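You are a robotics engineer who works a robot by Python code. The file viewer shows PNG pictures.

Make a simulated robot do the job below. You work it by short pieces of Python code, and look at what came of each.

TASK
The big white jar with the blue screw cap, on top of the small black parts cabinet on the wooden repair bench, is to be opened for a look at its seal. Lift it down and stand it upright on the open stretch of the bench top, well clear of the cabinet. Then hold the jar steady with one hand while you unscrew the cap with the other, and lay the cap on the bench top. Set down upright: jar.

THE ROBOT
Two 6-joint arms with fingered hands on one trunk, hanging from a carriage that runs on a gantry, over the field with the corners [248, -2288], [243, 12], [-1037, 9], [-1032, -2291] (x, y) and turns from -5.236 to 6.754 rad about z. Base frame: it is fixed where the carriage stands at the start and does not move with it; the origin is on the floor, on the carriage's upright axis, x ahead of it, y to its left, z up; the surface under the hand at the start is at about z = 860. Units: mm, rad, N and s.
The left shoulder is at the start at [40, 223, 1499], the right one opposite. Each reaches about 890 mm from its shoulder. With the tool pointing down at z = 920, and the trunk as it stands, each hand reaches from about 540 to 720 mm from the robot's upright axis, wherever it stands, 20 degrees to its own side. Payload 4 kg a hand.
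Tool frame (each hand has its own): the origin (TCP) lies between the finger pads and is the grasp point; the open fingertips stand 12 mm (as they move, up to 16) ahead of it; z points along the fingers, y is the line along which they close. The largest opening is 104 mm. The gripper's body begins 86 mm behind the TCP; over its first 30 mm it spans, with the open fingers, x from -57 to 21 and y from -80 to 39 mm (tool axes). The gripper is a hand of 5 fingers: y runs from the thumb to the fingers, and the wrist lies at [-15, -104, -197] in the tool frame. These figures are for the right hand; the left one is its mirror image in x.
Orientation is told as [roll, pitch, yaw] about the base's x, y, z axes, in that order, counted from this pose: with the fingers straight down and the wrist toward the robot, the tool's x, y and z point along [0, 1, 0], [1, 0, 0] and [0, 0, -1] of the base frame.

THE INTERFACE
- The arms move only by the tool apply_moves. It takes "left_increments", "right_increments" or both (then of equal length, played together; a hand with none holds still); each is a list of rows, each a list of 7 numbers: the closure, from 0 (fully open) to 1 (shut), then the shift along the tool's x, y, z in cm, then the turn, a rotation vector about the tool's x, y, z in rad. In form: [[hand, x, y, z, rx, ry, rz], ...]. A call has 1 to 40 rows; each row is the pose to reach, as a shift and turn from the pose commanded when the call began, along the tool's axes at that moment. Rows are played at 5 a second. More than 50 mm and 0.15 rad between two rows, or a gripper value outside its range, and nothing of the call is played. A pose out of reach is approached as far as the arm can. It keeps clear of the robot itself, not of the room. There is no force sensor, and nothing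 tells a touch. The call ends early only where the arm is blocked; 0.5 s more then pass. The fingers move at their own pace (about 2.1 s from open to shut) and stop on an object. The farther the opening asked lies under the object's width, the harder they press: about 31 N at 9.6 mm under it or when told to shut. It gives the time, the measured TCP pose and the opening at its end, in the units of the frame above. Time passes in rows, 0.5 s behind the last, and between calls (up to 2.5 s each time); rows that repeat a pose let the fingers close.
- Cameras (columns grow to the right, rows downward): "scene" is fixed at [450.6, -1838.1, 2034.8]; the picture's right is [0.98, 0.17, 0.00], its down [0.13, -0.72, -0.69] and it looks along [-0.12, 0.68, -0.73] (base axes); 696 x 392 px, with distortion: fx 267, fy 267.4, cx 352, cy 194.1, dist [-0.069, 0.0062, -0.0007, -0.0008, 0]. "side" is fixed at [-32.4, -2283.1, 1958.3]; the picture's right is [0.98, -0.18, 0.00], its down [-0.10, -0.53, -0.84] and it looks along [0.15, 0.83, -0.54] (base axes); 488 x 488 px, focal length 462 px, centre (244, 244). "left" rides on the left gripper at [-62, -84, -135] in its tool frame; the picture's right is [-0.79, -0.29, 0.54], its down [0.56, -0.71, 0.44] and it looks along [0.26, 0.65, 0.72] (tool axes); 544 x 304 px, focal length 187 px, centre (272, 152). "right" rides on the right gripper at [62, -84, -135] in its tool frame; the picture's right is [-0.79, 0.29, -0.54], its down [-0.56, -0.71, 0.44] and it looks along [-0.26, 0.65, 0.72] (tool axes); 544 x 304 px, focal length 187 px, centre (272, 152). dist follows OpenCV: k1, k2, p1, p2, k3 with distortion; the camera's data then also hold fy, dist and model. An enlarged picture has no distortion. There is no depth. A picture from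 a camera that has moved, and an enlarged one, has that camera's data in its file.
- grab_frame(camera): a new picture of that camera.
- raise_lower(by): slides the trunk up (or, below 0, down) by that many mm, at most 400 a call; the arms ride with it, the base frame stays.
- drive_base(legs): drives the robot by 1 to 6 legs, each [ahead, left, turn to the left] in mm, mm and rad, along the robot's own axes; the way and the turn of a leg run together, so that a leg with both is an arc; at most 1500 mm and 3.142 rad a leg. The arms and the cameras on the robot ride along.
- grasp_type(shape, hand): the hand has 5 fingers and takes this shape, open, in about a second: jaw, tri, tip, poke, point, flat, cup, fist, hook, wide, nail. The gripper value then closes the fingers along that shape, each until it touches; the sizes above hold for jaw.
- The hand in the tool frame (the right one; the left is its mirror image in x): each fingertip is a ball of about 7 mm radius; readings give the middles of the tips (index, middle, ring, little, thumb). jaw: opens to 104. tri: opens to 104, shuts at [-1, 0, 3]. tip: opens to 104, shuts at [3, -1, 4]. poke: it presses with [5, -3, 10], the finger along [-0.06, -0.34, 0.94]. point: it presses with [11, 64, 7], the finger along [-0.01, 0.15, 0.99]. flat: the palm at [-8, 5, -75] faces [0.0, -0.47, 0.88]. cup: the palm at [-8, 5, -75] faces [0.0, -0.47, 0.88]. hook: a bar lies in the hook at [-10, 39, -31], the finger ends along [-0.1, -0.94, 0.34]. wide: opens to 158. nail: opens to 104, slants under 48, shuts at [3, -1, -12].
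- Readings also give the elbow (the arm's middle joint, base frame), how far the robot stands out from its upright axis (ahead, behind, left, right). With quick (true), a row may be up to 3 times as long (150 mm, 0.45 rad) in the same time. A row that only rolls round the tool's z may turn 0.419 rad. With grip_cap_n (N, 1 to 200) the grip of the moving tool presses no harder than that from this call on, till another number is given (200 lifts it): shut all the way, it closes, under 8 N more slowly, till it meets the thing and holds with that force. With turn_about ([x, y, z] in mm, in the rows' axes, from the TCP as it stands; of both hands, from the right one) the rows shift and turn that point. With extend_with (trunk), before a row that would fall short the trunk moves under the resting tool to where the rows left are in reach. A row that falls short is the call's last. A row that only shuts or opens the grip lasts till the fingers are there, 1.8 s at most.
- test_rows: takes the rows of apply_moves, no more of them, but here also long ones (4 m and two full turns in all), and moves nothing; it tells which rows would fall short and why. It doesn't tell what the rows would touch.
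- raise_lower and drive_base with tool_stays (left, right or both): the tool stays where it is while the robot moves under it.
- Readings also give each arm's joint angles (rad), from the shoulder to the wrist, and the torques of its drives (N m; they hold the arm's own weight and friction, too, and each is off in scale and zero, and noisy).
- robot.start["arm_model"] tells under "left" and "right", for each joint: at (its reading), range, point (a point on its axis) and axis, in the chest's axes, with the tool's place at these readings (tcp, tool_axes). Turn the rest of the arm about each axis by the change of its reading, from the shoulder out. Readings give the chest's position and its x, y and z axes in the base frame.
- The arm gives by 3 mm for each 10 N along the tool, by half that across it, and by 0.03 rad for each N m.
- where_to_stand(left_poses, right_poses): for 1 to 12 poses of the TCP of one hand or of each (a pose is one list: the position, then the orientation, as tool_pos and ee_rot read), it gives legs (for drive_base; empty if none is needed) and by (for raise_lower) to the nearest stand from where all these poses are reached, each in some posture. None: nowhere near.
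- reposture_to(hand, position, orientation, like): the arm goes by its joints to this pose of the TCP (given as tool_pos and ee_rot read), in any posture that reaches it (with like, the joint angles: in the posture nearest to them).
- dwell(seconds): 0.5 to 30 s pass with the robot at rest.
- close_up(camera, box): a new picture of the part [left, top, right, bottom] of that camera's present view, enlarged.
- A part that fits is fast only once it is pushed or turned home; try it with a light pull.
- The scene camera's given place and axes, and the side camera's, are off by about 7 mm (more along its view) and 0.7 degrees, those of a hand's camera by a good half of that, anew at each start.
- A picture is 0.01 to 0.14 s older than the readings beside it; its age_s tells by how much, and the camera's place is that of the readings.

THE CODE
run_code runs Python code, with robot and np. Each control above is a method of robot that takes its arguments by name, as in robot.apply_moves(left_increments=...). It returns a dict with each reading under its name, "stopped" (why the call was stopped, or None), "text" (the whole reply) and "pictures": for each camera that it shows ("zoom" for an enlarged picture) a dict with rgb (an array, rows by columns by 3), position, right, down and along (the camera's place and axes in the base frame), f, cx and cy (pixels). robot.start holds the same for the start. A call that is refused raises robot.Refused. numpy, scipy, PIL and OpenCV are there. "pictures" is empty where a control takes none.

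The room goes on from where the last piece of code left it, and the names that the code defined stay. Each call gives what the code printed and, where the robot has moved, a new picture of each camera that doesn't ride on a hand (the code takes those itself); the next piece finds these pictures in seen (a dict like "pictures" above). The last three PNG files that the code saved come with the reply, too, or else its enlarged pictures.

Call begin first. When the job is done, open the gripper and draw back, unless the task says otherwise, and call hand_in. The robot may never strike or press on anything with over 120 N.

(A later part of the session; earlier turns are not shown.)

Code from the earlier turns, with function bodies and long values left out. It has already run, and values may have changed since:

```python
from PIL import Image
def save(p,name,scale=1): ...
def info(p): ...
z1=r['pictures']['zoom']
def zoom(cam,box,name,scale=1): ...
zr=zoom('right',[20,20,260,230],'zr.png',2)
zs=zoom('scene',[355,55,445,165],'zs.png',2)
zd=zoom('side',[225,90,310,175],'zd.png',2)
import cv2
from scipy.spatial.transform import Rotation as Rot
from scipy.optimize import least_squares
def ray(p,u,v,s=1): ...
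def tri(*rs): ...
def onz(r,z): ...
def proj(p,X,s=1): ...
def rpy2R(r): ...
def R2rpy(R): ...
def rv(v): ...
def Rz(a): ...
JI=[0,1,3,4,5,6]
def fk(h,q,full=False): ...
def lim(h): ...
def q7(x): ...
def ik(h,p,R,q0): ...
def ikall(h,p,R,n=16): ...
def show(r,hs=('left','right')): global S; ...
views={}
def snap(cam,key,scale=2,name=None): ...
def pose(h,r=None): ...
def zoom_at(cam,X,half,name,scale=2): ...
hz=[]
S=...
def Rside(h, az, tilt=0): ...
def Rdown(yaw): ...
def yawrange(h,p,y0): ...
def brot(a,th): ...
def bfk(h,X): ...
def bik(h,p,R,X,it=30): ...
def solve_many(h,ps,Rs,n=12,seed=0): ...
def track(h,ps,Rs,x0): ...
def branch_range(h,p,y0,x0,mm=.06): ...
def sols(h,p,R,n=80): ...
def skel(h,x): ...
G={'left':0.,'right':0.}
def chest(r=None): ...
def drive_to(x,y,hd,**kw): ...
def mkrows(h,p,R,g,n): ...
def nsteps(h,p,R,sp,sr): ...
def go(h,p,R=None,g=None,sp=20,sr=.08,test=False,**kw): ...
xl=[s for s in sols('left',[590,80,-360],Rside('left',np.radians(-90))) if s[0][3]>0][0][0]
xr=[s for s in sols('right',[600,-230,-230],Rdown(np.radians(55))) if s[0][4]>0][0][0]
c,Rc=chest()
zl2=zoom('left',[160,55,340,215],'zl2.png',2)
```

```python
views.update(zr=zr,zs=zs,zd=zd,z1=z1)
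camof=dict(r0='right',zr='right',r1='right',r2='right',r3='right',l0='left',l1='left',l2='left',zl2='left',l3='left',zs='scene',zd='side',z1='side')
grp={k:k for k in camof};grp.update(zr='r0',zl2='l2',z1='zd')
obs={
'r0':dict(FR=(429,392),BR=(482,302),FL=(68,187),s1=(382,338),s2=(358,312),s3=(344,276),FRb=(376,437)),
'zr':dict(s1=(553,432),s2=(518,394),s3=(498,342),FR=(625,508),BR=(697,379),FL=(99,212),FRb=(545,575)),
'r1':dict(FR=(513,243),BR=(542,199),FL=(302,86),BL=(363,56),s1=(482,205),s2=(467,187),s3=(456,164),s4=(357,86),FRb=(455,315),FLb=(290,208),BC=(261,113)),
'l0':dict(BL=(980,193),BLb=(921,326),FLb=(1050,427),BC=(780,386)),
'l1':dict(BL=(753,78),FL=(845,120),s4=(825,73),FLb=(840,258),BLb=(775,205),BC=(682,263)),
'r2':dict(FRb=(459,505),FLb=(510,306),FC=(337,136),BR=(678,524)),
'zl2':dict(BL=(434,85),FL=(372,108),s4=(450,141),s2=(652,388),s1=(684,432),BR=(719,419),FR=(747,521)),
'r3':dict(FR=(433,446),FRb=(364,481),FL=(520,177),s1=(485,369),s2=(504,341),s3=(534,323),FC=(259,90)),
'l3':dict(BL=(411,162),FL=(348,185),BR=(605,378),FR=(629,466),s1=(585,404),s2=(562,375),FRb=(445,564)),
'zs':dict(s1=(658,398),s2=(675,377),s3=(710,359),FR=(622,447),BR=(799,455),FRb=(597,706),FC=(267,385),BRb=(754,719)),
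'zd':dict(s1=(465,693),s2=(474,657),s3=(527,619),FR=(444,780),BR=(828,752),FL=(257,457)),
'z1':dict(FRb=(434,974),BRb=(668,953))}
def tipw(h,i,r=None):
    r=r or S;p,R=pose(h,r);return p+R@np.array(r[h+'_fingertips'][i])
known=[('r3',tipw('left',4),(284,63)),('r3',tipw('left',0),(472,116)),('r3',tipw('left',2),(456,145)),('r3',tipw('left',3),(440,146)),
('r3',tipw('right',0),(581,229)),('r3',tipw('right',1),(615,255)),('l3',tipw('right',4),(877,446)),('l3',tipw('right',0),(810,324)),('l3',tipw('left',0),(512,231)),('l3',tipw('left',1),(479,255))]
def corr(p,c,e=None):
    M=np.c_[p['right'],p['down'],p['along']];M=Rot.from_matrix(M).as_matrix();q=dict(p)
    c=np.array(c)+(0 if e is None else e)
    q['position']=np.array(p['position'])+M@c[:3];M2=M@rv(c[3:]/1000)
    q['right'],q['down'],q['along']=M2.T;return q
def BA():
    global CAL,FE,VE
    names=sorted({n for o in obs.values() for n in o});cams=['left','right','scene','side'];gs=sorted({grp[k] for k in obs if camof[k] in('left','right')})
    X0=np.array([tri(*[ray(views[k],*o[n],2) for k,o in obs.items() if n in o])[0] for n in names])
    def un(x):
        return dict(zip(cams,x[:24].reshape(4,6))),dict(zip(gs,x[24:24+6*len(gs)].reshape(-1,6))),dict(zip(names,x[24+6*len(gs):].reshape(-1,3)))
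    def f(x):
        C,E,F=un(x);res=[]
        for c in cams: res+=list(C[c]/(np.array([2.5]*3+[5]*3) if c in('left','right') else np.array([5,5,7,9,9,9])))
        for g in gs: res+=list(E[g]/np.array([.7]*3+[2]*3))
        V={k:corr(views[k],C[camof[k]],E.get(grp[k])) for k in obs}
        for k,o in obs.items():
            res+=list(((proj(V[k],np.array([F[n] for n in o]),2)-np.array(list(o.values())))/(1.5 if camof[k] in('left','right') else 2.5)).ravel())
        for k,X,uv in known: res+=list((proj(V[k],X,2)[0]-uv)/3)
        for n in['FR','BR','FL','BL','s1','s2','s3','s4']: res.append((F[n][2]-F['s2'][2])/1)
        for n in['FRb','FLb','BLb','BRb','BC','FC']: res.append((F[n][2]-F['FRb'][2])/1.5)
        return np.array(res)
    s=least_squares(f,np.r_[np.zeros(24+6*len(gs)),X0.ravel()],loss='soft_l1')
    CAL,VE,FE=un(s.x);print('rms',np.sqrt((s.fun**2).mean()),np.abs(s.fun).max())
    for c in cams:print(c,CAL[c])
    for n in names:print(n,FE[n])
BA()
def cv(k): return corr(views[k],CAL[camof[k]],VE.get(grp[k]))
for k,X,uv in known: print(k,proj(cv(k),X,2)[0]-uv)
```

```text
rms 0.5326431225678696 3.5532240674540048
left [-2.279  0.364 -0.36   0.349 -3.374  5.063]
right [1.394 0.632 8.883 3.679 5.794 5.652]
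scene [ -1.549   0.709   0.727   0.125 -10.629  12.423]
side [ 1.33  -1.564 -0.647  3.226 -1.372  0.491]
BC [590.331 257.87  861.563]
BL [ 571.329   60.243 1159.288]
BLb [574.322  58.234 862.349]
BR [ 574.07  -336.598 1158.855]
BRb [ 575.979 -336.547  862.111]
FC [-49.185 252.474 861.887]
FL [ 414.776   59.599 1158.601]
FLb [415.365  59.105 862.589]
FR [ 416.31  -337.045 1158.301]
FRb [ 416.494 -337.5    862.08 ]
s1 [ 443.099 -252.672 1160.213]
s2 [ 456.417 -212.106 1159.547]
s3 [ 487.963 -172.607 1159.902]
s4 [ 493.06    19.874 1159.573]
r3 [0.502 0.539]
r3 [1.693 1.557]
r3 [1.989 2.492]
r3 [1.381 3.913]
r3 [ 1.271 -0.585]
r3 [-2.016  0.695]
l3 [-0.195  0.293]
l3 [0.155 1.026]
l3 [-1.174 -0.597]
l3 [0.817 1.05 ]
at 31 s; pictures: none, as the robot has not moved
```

```python
def bluecontour(p,near=None):
    a=np.array(p['rgb']).astype(np.float32)
    a=cv2.resize(a,None,fx=2,fy=2,interpolation=cv2.INTER_CUBIC)
    m=(((a[...,2]-a[...,0])>22)&(a[...,2]>1.35*a[...,0])).astype(np.uint8)
    m=cv2.morphologyEx(m,cv2.MORPH_CLOSE,np.ones((3,3),np.uint8))
    cs,_=cv2.findContours(m,cv2.RETR_EXTERNAL,cv2.CHAIN_APPROX_NONE)
    c=max(cs,key=cv2.contourArea)[:,0].astype(float);return c
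TH=np.linspace(0,2*np.pi,120,endpoint=False)
def ring(c,r,z): return np.c_[c[0]+r*np.cos(TH),c[1]+r*np.sin(TH),np.full(len(TH),z)]
def hulld(P,pts):
    from scipy.spatial import ConvexHull
    E=ConvexHull(P).equations;return (pts@E[:,:2].T+E[:,2]).max(1)
ks=['zr','r0','r1','zl2','l2','l3','zd','zs']
cont={k:bluecontour(views[k])[::4] for k in ks}
def f(x,ks=ks):
    X=np.r_[ring(x,x[2],x[3]),ring(x,x[2],x[4])]
    return np.concatenate([hulld(proj(cv(k),X,2),cont[k])*np.linalg.norm(cv(k)['position']-X.mean(0))/(2*cv(k)['f'])/np.sqrt(len(cont[k]))*10 for k in ks])
s=least_squares(f,[478,-80,50,1320,1300],loss='soft_l1');cap=s.x;print('cap',cap)
for k in ks: print(k,np.sqrt((f(cap,[k])**2).sum())/10)
body={'zr':[(264,160),(272,205),(290,295),(520,215),(505,280),(490,325),(400,367),(340,355),(450,357)],
'zd':[(313,270),(313,400),(313,550),(620,270),(615,400),(610,540),(460,612)],
'zs':[(649,185),(643,250),(637,315),(789,195),(779,265),(769,325),(703,352)],
'zl2':[(640,81),(590,123),(542,164),(751,233),(690,279),(630,322)],
'l3':[(555,162),(515,194),(637,274),(590,306),(545,337)],
'r3':[(540,186),(515,218),(600,290),(630,267),(545,316),(493,258)],
'r1':[(390,55),(380,100),(481,98),(460,138),(425,168)]}
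def fb(x):
    X=np.r_[ring(x,x[2],x[3]),ring(x,x[2],1159+4)]
    return np.concatenate([hulld(proj(cv(k),X,2),np.array(body[k],float))*np.linalg.norm(cv(k)['position']-X.mean(0))/(2*cv(k)['f']) for k in body])
s=least_squares(fb,[478,-80,66,1290],loss='soft_l1');print('body',s.x,s.fun)
print('shoulder',tri(ray(cv('zl2'),640,81,2),ray(cv('l3'),555,162,2)),onz(ray(cv('zd'),313,262,2),1285))
def overlay(p,rings,name,sc=2):
    im=cv2.resize(np.array(p['rgb']).astype(np.uint8),None,fx=sc,fy=sc,interpolation=cv2.INTER_CUBIC)
    for X in rings:
        for u,v in proj(p,X,sc):
            if abs(u)<5000 and abs(v)<5000: cv2.circle(im,(int(round(u)),int(round(v))),1,(255,0,0),-1)
    Image.fromarray(im).save(name)
rg=[ring(cap,cap[2],cap[3]),ring(cap,cap[2],cap[4]),ring(cap,s.x[2],1285),ring(cap,s.x[2],1159)]
overlay(cv('l3'),rg,'o1.png');overlay(cv('zr'),rg,'o2.png');overlay(cv('zd'),rg,'o3.png')
```

```text
cap [ 475.926  -95.671   48.938 1327.323 1313.686]
zr 0.6122382739151842
r0 0.5643707001145345
r1 1.084261412085663
zl2 0.6054360302274904
l2 1.7252605433764543
l3 1.1596221877613513
zd 1.6983504987160436
zs 1.1690659327719912
body [ 476.297  -96.572   65.481 1290.449] [ 0.436  0.31   0.336 -1.13   1.797  0.547 -0.086  2.005 -1.769  0.309 -0.183 -0.751 -1.26  -1.177 -0.916  2.364 -1.792 -2.222 -2.625  0.436  1.342  0.705  1.905 -0.316
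 -0.867 -1.01   0.32  -0.273 -1.113 -0.581  0.396  1.396  0.878  0.868  0.93   0.112  1.39   0.027 -1.074 -0.992  1.828 -2.365  0.02  -1.165  2.142]
shoulder (array([ 491.136,  -33.037, 1290.072]), array([0.117, 0.117])) [ 415.625  -64.542 1285.   ]
at 31 s; pictures: o1.png, o2.png, o3.png
```

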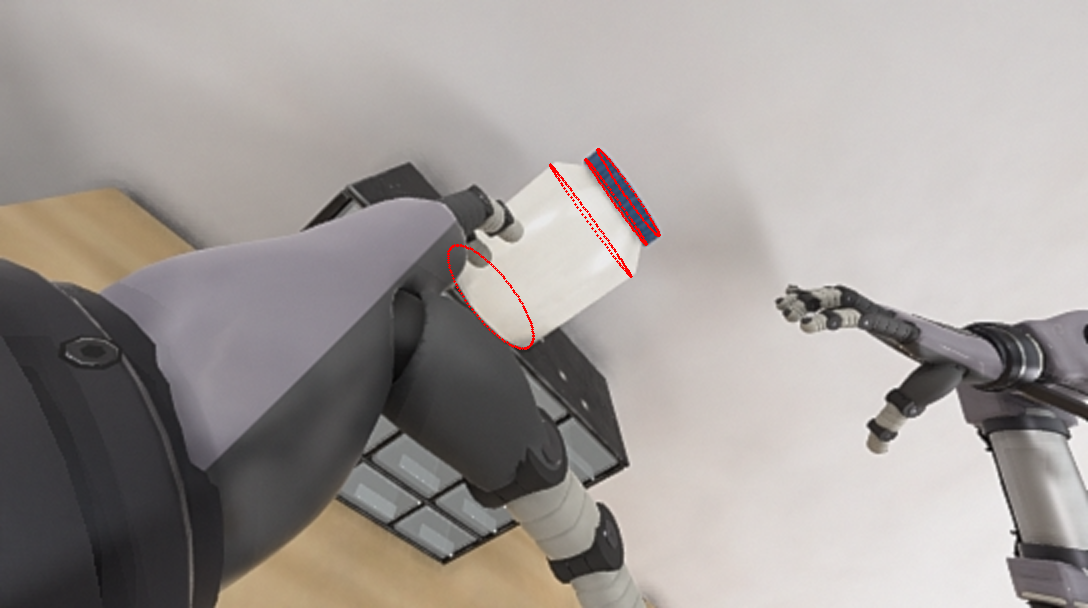

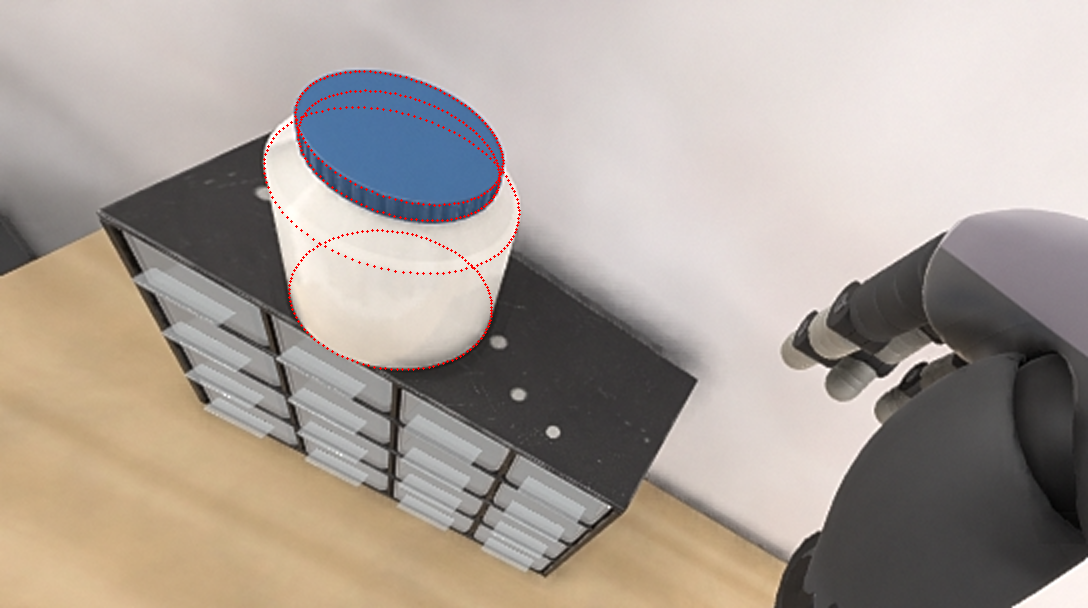

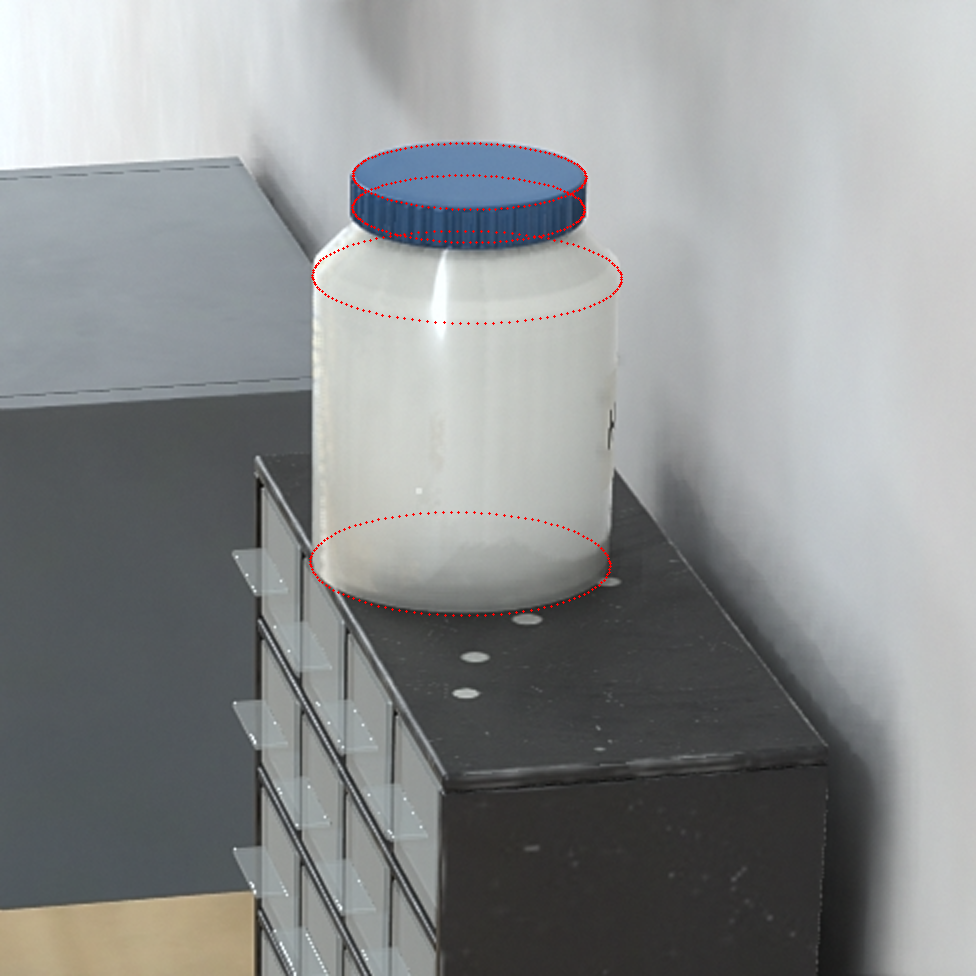

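```python
def drive_to(x,y,hd=None,**kw):
    c,Rc=chest();bh=np.arctan2(Rc[1,0],Rc[0,0])
    d=Rz(-bh)@np.array([x-c[0],y-c[1],0]);legs=[]
    if np.linalg.norm(d)>1: legs.append([float(d[0]),float(d[1]),0.])
    if hd is not None and abs(hd-bh)>.01: legs.append([0.,0.,float(hd-bh)])
    return show(robot.drive_base(legs=legs,**kw))
JAR=np.array([476,-96,1159.])
c,Rc=chest()
print([s for s in sols('right',[575,-105,-225],Rdown(np.radians(50)))])
print(go('right',c+Rc@[575,-105,-225],Rc@Rdown(np.radians(50)),test=True))
print(go('left',c+Rc@[590,-70,-347],Rc@Rside('left',np.radians(-90)),test=True))
```

```text
[(array([ 0.729,  0.072,  1.582, -2.573,  1.826,  2.518]), np.float64(0.1808050739653031), np.float64(0.5074797915015914)), (array([ 0.719, -0.264,  1.754,  0.244, -1.986, -0.589]), np.float64(0.020709058726344987), np.float64(0.39052600033865786))]
every row is in reach
right fingertips at the last pose, as now bent (base frame): [[326.0, -165.0, 1390.0], [349.0, -170.0, 1389.0], [372.0, -176.0, 1393.0], [396.0, -190.0, 1413.0], [297.0, -333.0, 1387.0]]
left hand would fall short: row 8 (row 8: the arm would meet the robot's body; short by 18.0 mm and 0.0 rad; another posture of the arm reaches the last pose; with extend_with the robot looks for a place from which the rows are in reach)
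left fingertips at the last pose, as now bent (base frame): [[387.0, -161.0, 1264.0], [389.0, -161.0, 1240.0], [387.0, -158.0, 1216.0], [371.0, -143.0, 1190.0], [235.0, -237.0, 1250.0]]
at 31 s; pictures: scene, side
```

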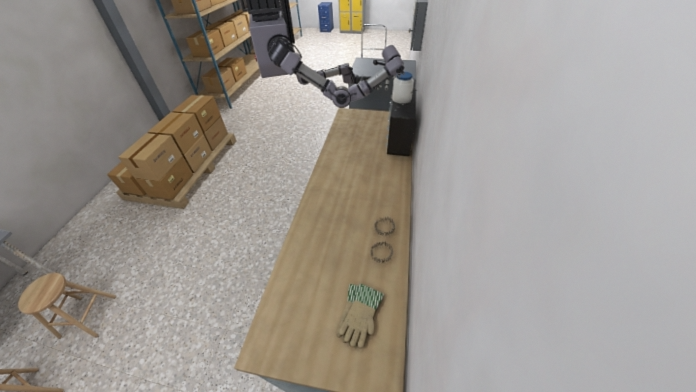

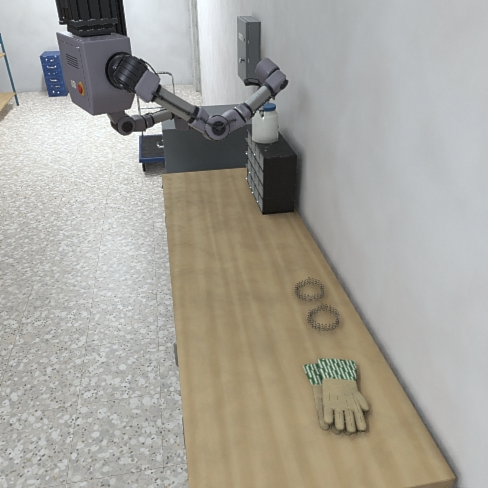

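```python
c,Rc=chest()
for dx in[590,615,640]:
    for az in[-85,-92,-100]:
        for dy in[-70]:
            t=go('left',c+Rc@[dx,dy,-347],Rc@Rside('left',np.radians(az)),test=True,sp=6)
            ss=[s for s in sols('left',[dx,dy,-347],Rside('left',np.radians(az))) if s[0][3]>0]
            print(dx,dy,az,t.split('\n')[0][:120],nsteps('left',c+Rc@[dx,dy,-347],Rc@Rside('left',np.radians(az)),6,.08),ss[0][0] if ss else None)
for rel in([590,-40],[615,-40],[615,-55],[615,-70],[640,-55],[640,-70]):
    p=np.array(rel+[-278.])
    for x,m,s in sols('right',p,Rdown(np.radians(65))):
        if x[4]>0: print(rel,branch_range('right',p,65,x),branch_range('right',p-[0,0,50],65,x))
```

```text
590 -70 -85 left hand would fall short: row 21, 22, 23, 24, 25, 26 (row 21: the arm would meet the robot's body; short by 4.0 mm and 26 [ 0.248 -0.28   1.453  1.168 -0.814  0.187]
590 -70 -92 left hand would fall short: row 25, 26 (row 25: the arm would meet the robot's body; short by 5.0 mm and 0.0 rad; anothe 26 [ 0.323 -0.226  1.366  1.261 -0.92   0.154]
590 -70 -100 every row is in reach 26 [ 0.422 -0.176  1.231  1.359 -1.043  0.101]
615 -70 -85 left hand would fall short: row 23, 24, 25, 26 (row 23: the arm would meet the robot's body; short by 5.0 mm and 0.0 rad 26 [ 0.332 -0.255  1.342  1.217 -0.786  0.156]
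615 -70 -92 every row is in reach 26 [ 0.412 -0.204  1.239  1.314 -0.896  0.11 ]
615 -70 -100 every row is in reach 26 [ 0.523 -0.158  1.075  1.414 -1.025  0.038]
640 -70 -85 every row is in reach 27 [ 0.423 -0.231  1.214  1.282 -0.76   0.108]
640 -70 -92 every row is in reach 27 [ 0.512 -0.183  1.087  1.382 -0.875  0.045]
640 -70 -100 every row is in reach 27 [ 0.646 -0.14   0.87   1.491 -1.01  -0.059]
[590, -40] [50, 110] [50, 130]
[615, -40] [45, 120] [45, 115]
[615, -55] [45, 120] [45, 115]
[615, -70] [40, 125] [40, 115]
[640, -55] [45, 105] [45, 100]
[640, -70] [40, 105] [40, 100]
at 31 s; pictures: scene, side
```

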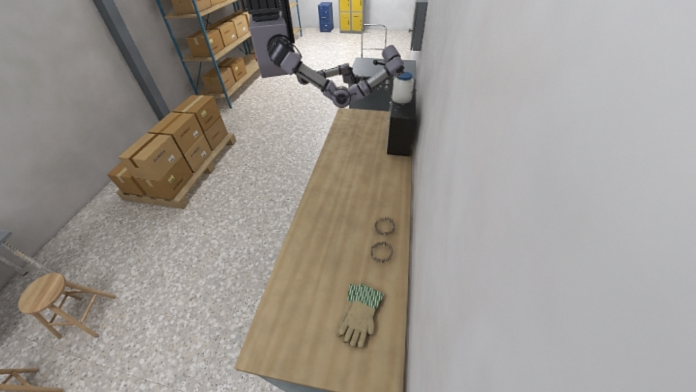

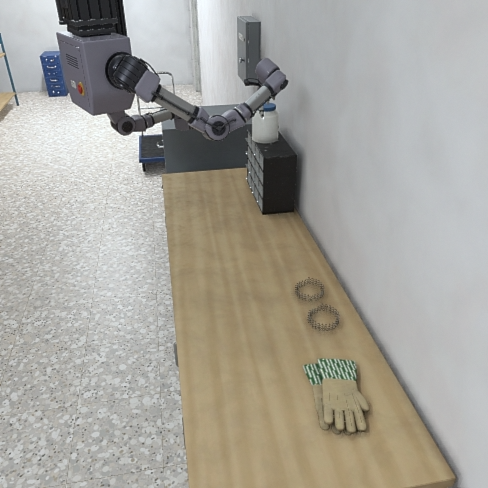

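```python
c,Rc=chest()
REL=np.array([615,-52,0.])
go('right',c+Rc@[600,-90,-215],Rc@Rdown(np.radians(52)))
go('left',c+Rc@[615,85,-347],Rc@Rside('left',np.radians(-90)))
st=JAR-Rc@REL;print(st)
drive_to(-245,st[1]);drive_to(st[0]-50,st[1])
snap('right','r4');snap('left','l4')
b=zoom('scene',[340,30,450,125],'b.png',2)
```

```text
t 33.1 stopped None | base [-246.3, -402.7, 0.451] chest [-244.2, -406.6, 1598.4]
  right [333.5, -226.7, 1383.5] [0.0, 0.005, 1.361] w 157.0 q [0.81, 0.028, 0.0, 1.459, -2.608, 1.808, 2.466]
t 34.0 stopped None | base [-246.3, -402.6, 0.451] chest [-244.2, -406.5, 1598.4]
  left [272.9, -63.7, 1251.3] [-1.572, -0.001, 0.446] w 157.6 q [0.377, 0.119, 0.0, 1.311, 1.6, -0.963, 0.143]
[-100.724 -315.807 1158.938]
t 35.3 stopped None | base [-247.0, -316.6, 0.445] chest [-244.8, -316.6, 1597.8]
  left [272.0, 25.8, 1252.2] [-1.572, -0.001, 0.443] w 157.6 q [0.377, 0.119, 0.0, 1.311, 1.6, -0.963, 0.145]
  right [333.0, -137.5, 1383.9] [0.004, 0.004, 1.357] w 157.0 q [0.81, 0.028, 0.0, 1.459, -2.604, 1.808, 2.466]
t 36.6 stopped None | base [-149.8, -317.8, 0.453] chest [-151.9, -315.1, 1599.6]
  left [366.5, 27.0, 1253.5] [-1.572, -0.003, 0.444] w 157.6 q [0.377, 0.12, 0.0, 1.311, 1.602, -0.963, 0.145]
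  right [427.2, -135.1, 1384.6] [0.003, 0.003, 1.36] w 157.0 q [0.81, 0.028, 0.0, 1.459, -2.604, 1.808, 2.466]
at 37 s; pictures: scene, side, r4.png, l4.png, b.png
```

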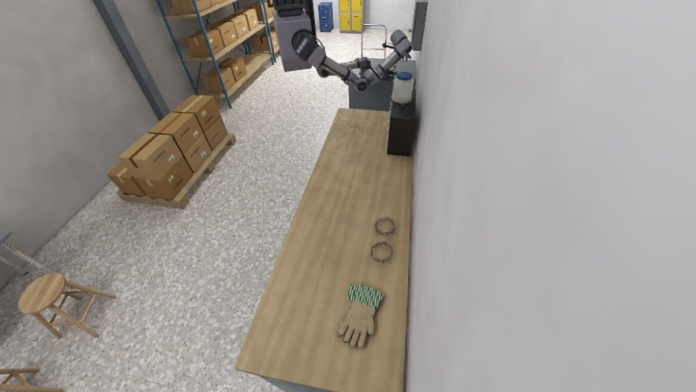

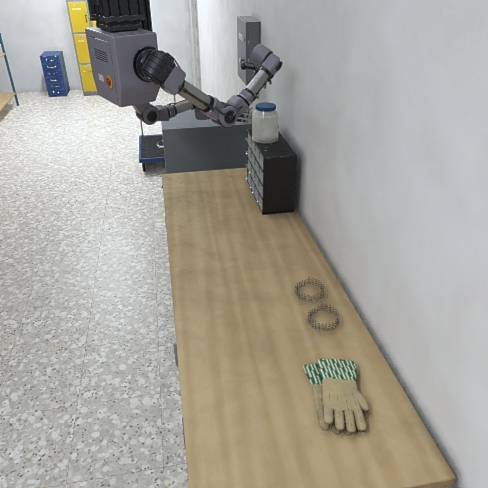

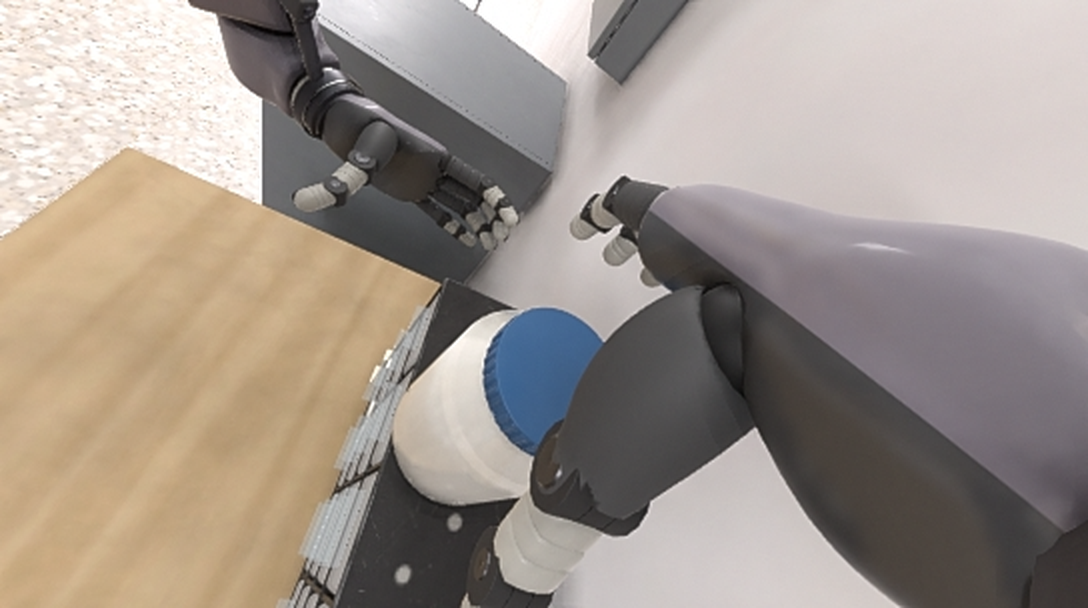

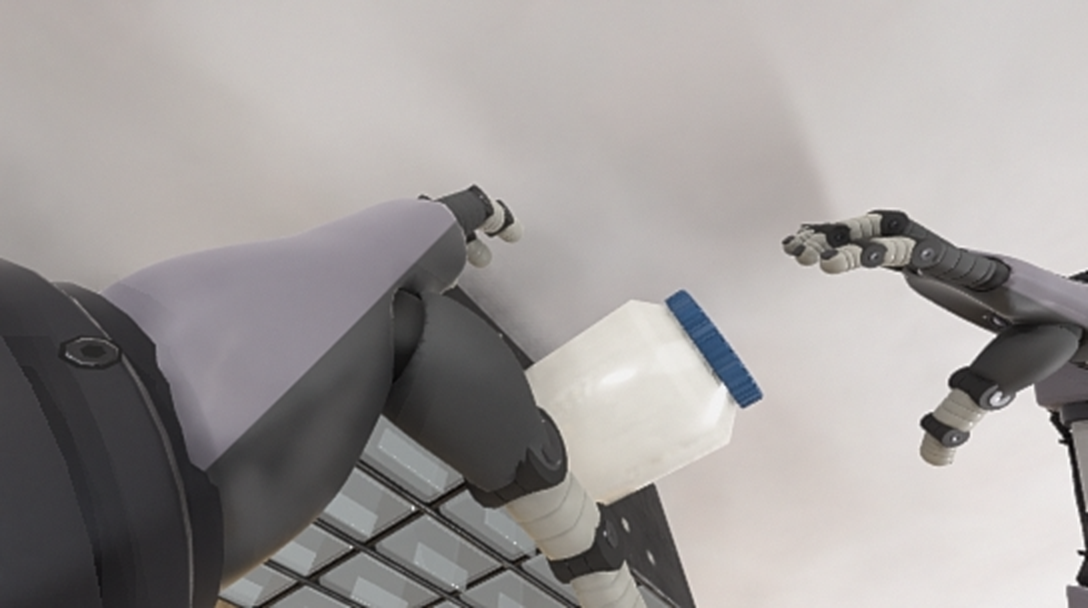

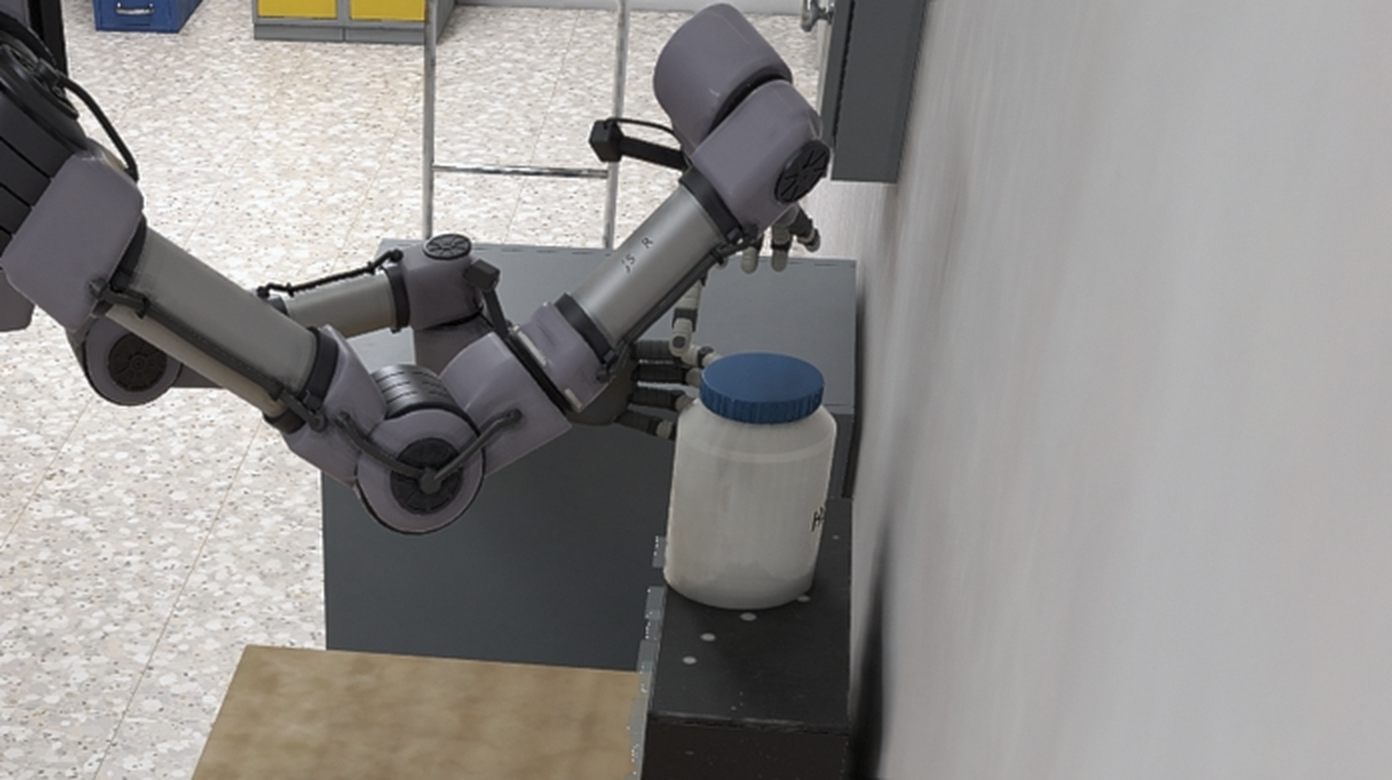

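```python
def cc(p,cam): return corr(p,CAL[cam])
def ony(r,y):
    o,d=r;return o+d*(y-o[1])/d[1]
c,Rc=chest()
sk={k:c+Rc@v for k,v in skel('right',np.array(S['right_joint angles'])[JI]).items()};print(sk)
B=cc(b,'scene')
print('wrist edge',ony(ray(B,829,160,2),sk['tube'][1]-20),'little',ony(ray(B,820,240,2),tipw('right',3)[1]),tipw('right',3))
print('wall at keybox bottom', 'cab back',ony(ray(B,850,725,2),-337))
print(S['stands out'])
for k,cam in(('r4','right'),('l4','left')): camof[k]=cam;grp[k]=k
rg=[ring(JAR,49,1327.5),ring(JAR,49,1312),ring(JAR,65,1290),ring(JAR,65,1159)]
overlay(cv('l4'),rg,'o1.png');overlay(cv('r4'),rg,'o2.png')
# wall from key box corner & bench back edge
print(tri(ray(cv('r2'),693,99,2),ray(cv('r3'),650,58,2),ray(cv('r4'),621,86,2),ray(B,896,181,2)))
```

```text
{'el': array([ 228.434, -390.207, 1384.453]), 'fa': array([ 314.575, -349.997, 1424.902]), 'tube': array([ 459.813, -280.791, 1559.979]), 'wr': array([ 418.605, -240.12 , 1583.449]), 'fl': array([ 425.41 , -207.796, 1539.399])}
wrist edge [ 498.99  -300.791 1554.404] little [ 508.083  -71.917 1425.558] [ 502.406  -71.917 1424.587]
wall at keybox bottom cab back [ 574.932 -337.    1160.813]
[715.0, 94.0, 336.0, 284.0]
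(array([ 600.506,  608.991, 1254.114]), array([1.135, 1.58 , 1.45 , 1.27 ]))
at 37 s; pictures: o1.png, o2.png
```

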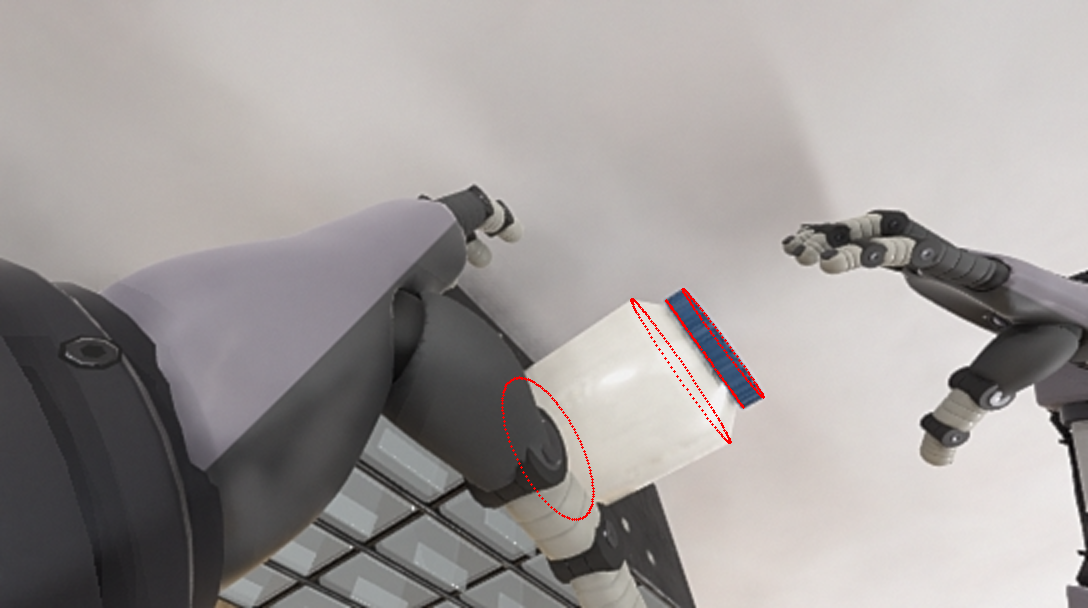

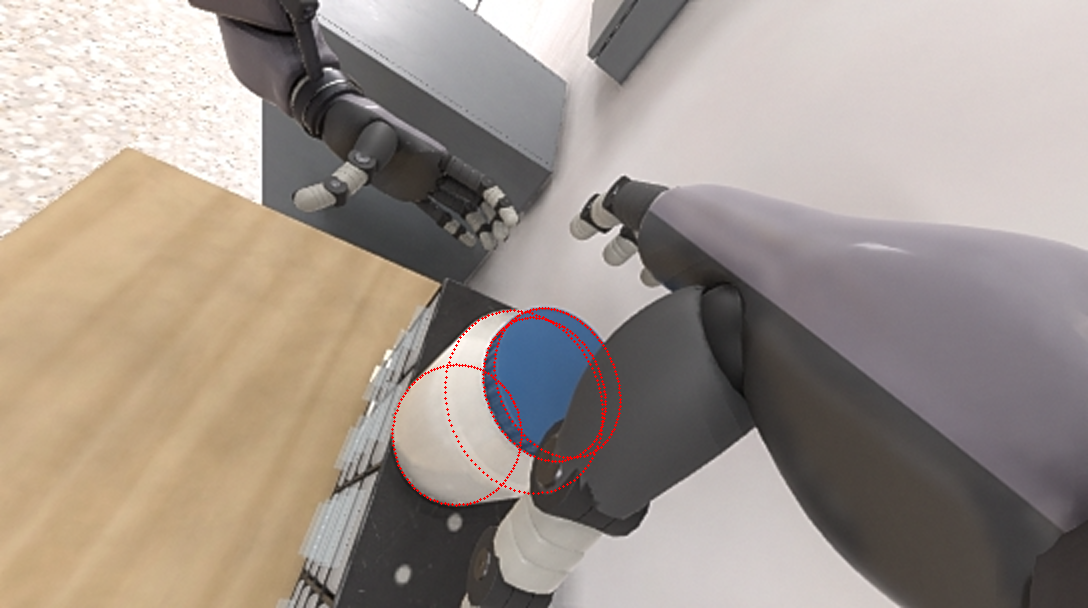

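```python
P0=np.array([6.1,-325,1477.5]);Rr=rpy2R([.002,-.001,.006]);Z=cc(hz[0],'side')
def intool(u,v,x):
    o,d=ray(Z,u,v,2);o=Rr.T@(o-P0);d=Rr.T@d;return (o+d*(x-o[0])/d[0])[1:]
off=np.array([-85.6,-15.2])-intool(243,713,0);print('off',off, intool(893,690,-10)+off,intool(870,632,-60)+off)
th=np.array([intool(u,v,0)+off for u,v in[(465,468),(445,520),(417,545),(418,575),(390,598),(365,640),(346,680),(300,710),(262,738)]]);print(th)
pm=np.array([intool(u,v,-40)+off for u,v in[(470,470),(530,487),(605,498),(640,520),(720,568),(740,585)]]);print(pm)
for cy in[-3,0,3,6,9]:
    print(cy,[round(max([p[1]+np.sqrt(max(0,65**2-(p[0]-cy)**2)) for p in Q if abs(p[0]-cy)<65]),1) for Q in(th,pm)])
drive_to(st[0],st[1])
```

```text
off [-0.184 -0.671] [ 85.562 -15.475] [ 77.158 -42.477]
[[-21.521 -74.738]
 [-27.986 -61.919]
 [-35.867 -55.933]
 [-36.384 -48.338]
 [-44.247 -42.826]
 [-51.861 -32.425]
 [-57.895 -22.414]
 [-70.705 -15.267]
 [-81.401  -8.522]]
[[-20.859 -82.625]
 [ -6.061 -77.818]
 [ 12.774 -74.304]
 [ 21.239 -68.483]
 [ 40.79  -55.643]
 [ 45.612 -51.158]]
-3 [np.float64(12.4), np.float64(-7.6)]
0 [np.float64(7.1), np.float64(-4.8)]
3 [np.float64(3.4), np.float64(-2.1)]
6 [np.float64(0.9), np.float64(0.4)]
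9 [np.float64(-1.8), np.float64(2.6)]
t 37.8 stopped None | base [-100.5, -317.9, 0.448] chest [-98.3, -315.9, 1598.9]
  left [419.3, 28.3, 1251.3] [-1.572, -0.003, 0.444] w 157.6 q [0.377, 0.12, 0.0, 1.311, 1.6, -0.963, 0.145]
  right [478.3, -136.1, 1383.7] [0.003, 0.003, 1.36] w 157.0 q [0.81, 0.028, 0.0, 1.459, -2.604, 1.808, 2.466]
at 38 s; pictures: scene, side
```

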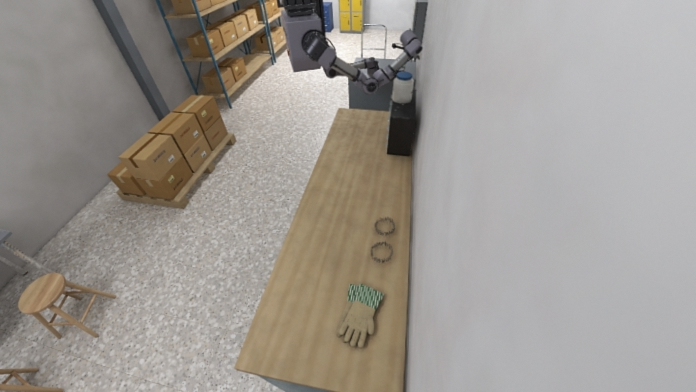

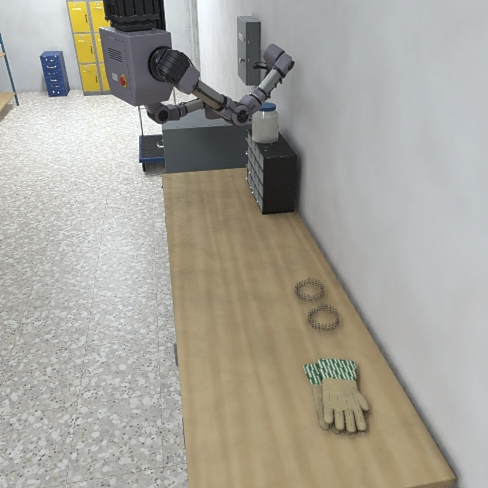

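```python
c,Rc=chest()
RL=Rc@Rside('left',np.radians(-90))
def Lpos(dz,dy=6): return JAR+[0,0,92]-RL@[0,dy,dz]
go('left',Lpos(90),RL,sp=15)
go('left',Lpos(15),RL,sp=10)
print(S['left_joint torques'])
snap('right','r5');snap('left','l5')
```

```text
t 39.0 stopped None | base [-100.4, -317.8, 0.448] chest [-98.3, -315.9, 1598.9]
  left [431.4, -18.2, 1253.3] [-1.572, -0.003, 0.444] w 157.6 q [0.342, 0.014, 0.0, 1.375, 1.478, -0.939, 0.18]
t 40.9 stopped None | base [-100.4, -317.9, 0.448] chest [-98.3, -315.9, 1598.9]
  left [464.7, -84.6, 1249.0] [-1.57, 0.003, 0.45] w 157.6 q [0.351, -0.154, 0.0, 1.333, 1.326, -0.894, 0.155]
[16.1, -3.47, -0.38, 8.36, 0.66, 0.25, -0.02]
at 41 s; pictures: scene, side, r5.png, l5.png
```

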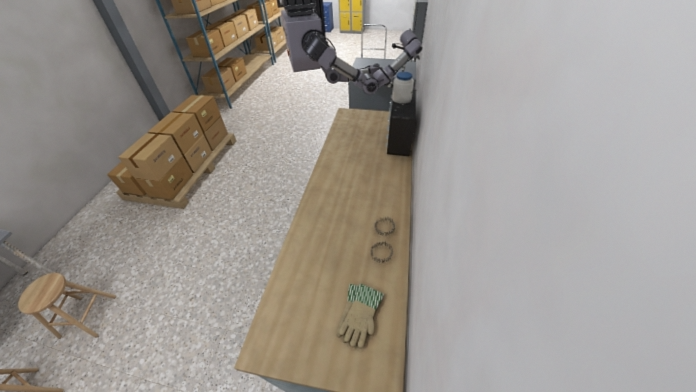

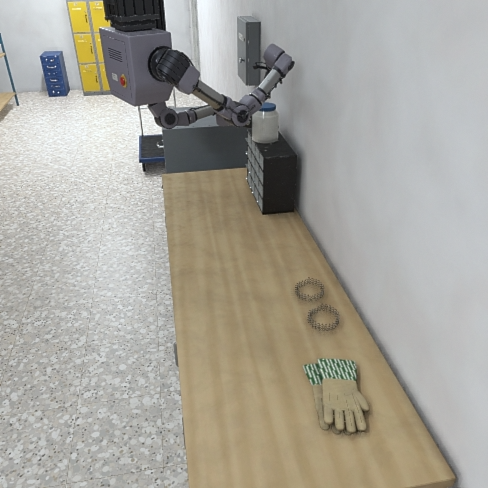

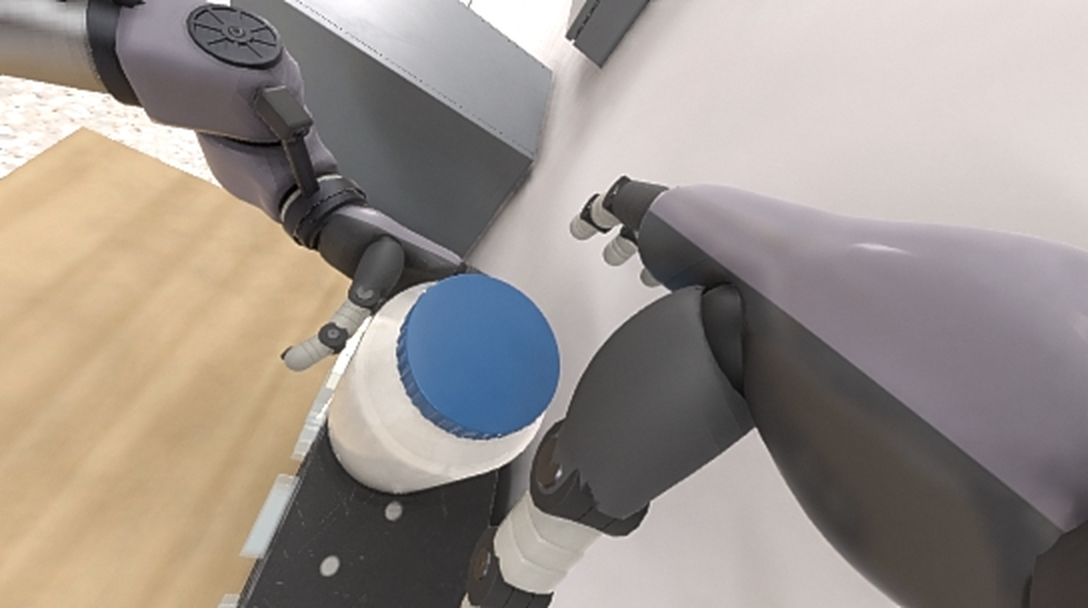

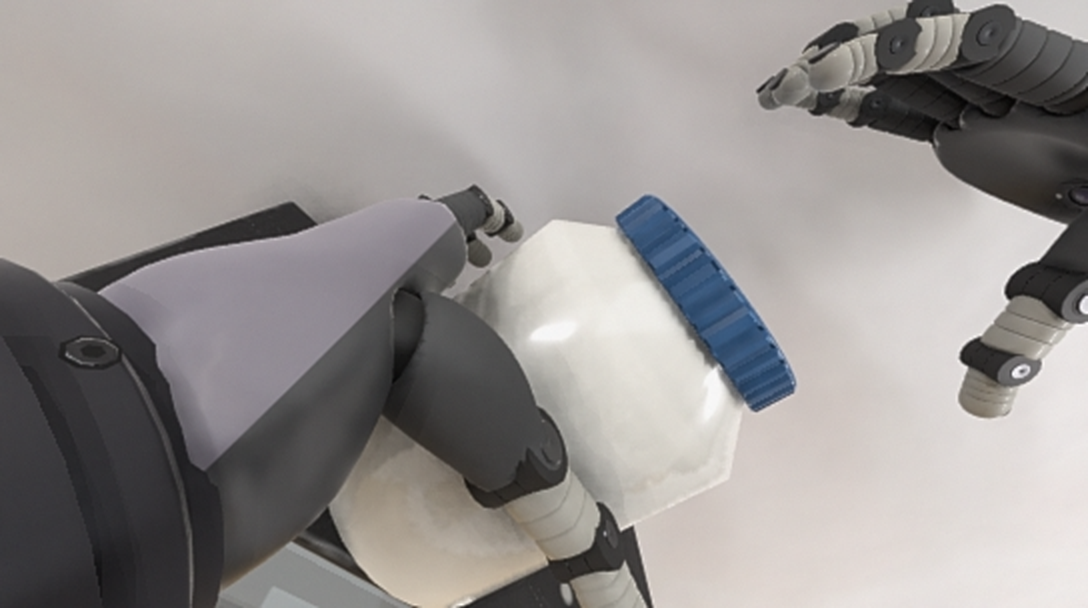

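```python
CR,CH=49.2,16.
def capmodel(x):
    # x: top centre xyz, tilt rx, ry
    Rm=rv([x[3],x[4],0]) if len(x)>3 else np.eye(3)
    return np.r_[ring([0,0],CR,0),ring([0,0],CR,-CH)]@Rm.T+x[:3]
def fitcap(vs,x0,tilt=False,fixz=None):
    cs=[]
    for p in vs:
        c=bluecontour(p);hl=cv2.convexHull(c.astype(np.float32))
        d=np.array([cv2.pointPolygonTest(hl,(float(u),float(v)),True) for u,v in c])
        H_,W_=p['rgb'].shape[:2]
        c=c[(d<2.0)&(c[:,0]>2)&(c[:,1]>2)&(c[:,0]<2*W_-3)&(c[:,1]<2*H_-3)];cs.append(c[::3])
    def f(x):
        X=capmodel(x)
        r=np.concatenate([hulld(proj(p,X,2),c)*np.linalg.norm(p['position']-x[:3])/(2*p['f']) for p,c in zip(vs,cs)])
        return np.r_[r,0 if fixz is None else (x[2]-fixz)*30]
    s=least_squares(f,np.r_[x0[:3],[0,0]] if tilt else np.array(x0[:3],float),loss='cauchy',f_scale=.8)
    return s.x,round(float(np.median(np.abs(s.fun))),2)
TOP=JAR+[0,0,168.5]
print(fitcap([cc(views['l5'],'left')],TOP),fitcap([cc(views['r5'],'right')],TOP),fitcap([cc(views['l5'],'left'),cc(views['r5'],'right')],TOP,True))
go('left',Lpos(2),RL,sp=4)
def look(tag='x',pr=True,x0=None):
    global TOP
    l=cc(snap('left','l'+tag,name='l.png'),'left');r=cc(snap('right','r'+tag,name='r.png'),'right')
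    x0=TOP if x0 is None else x0
    a=fitcap([l],x0);b=fitcap([r],x0);d=fitcap([l,r],x0,True)
    p,R=pose('left');p2,R2=pose('right')
    print('cap L',a,'R',b,'both',d,'\n  in left tool',R.T@(a[0]-p),'in right tool',R2.T@(d[0][:3]-p2))
    return d[0]
look()
print(S['left_joint torques'],S['left_fingertips'])
```

```text
(array([ 477.705,  -96.695, 1328.615]), 0.19) (array([ 476.26 ,  -94.76 , 1326.969]), 0.29) (array([ 475.967,  -95.173, 1328.383,   -0.006,   -0.   ]), 0.34)
t 42.0 stopped None | base [-100.4, -317.8, 0.448] chest [-98.3, -315.9, 1598.9]
  left [469.5, -97.8, 1249.1] [-1.57, 0.003, 0.45] w 157.5 q [0.349, -0.185, 0.0, 1.335, 1.295, -0.887, 0.157]
cap L (array([ 476.772,  -96.753, 1327.01 ]), 0.32) R (array([ 476.37 ,  -94.825, 1326.597]), 0.26) both (array([ 475.88 ,  -95.014, 1327.115,   -0.011,   -0.009]), 0.42) 
  in left tool [-77.933   6.77    2.158] in right tool [10.773 39.742 56.398]
[16.13, -3.63, -0.4, 8.33, 0.82, 0.2, -0.08] [[-13.5, 85.1, -17.1], [10.4, 86.1, -16.1], [33.5, 86.2, -20.2], [60.5, 77.8, -39.8], [-0.2, -84.6, -14.4]]
at 42 s; pictures: scene, side, l.png, r.png
```

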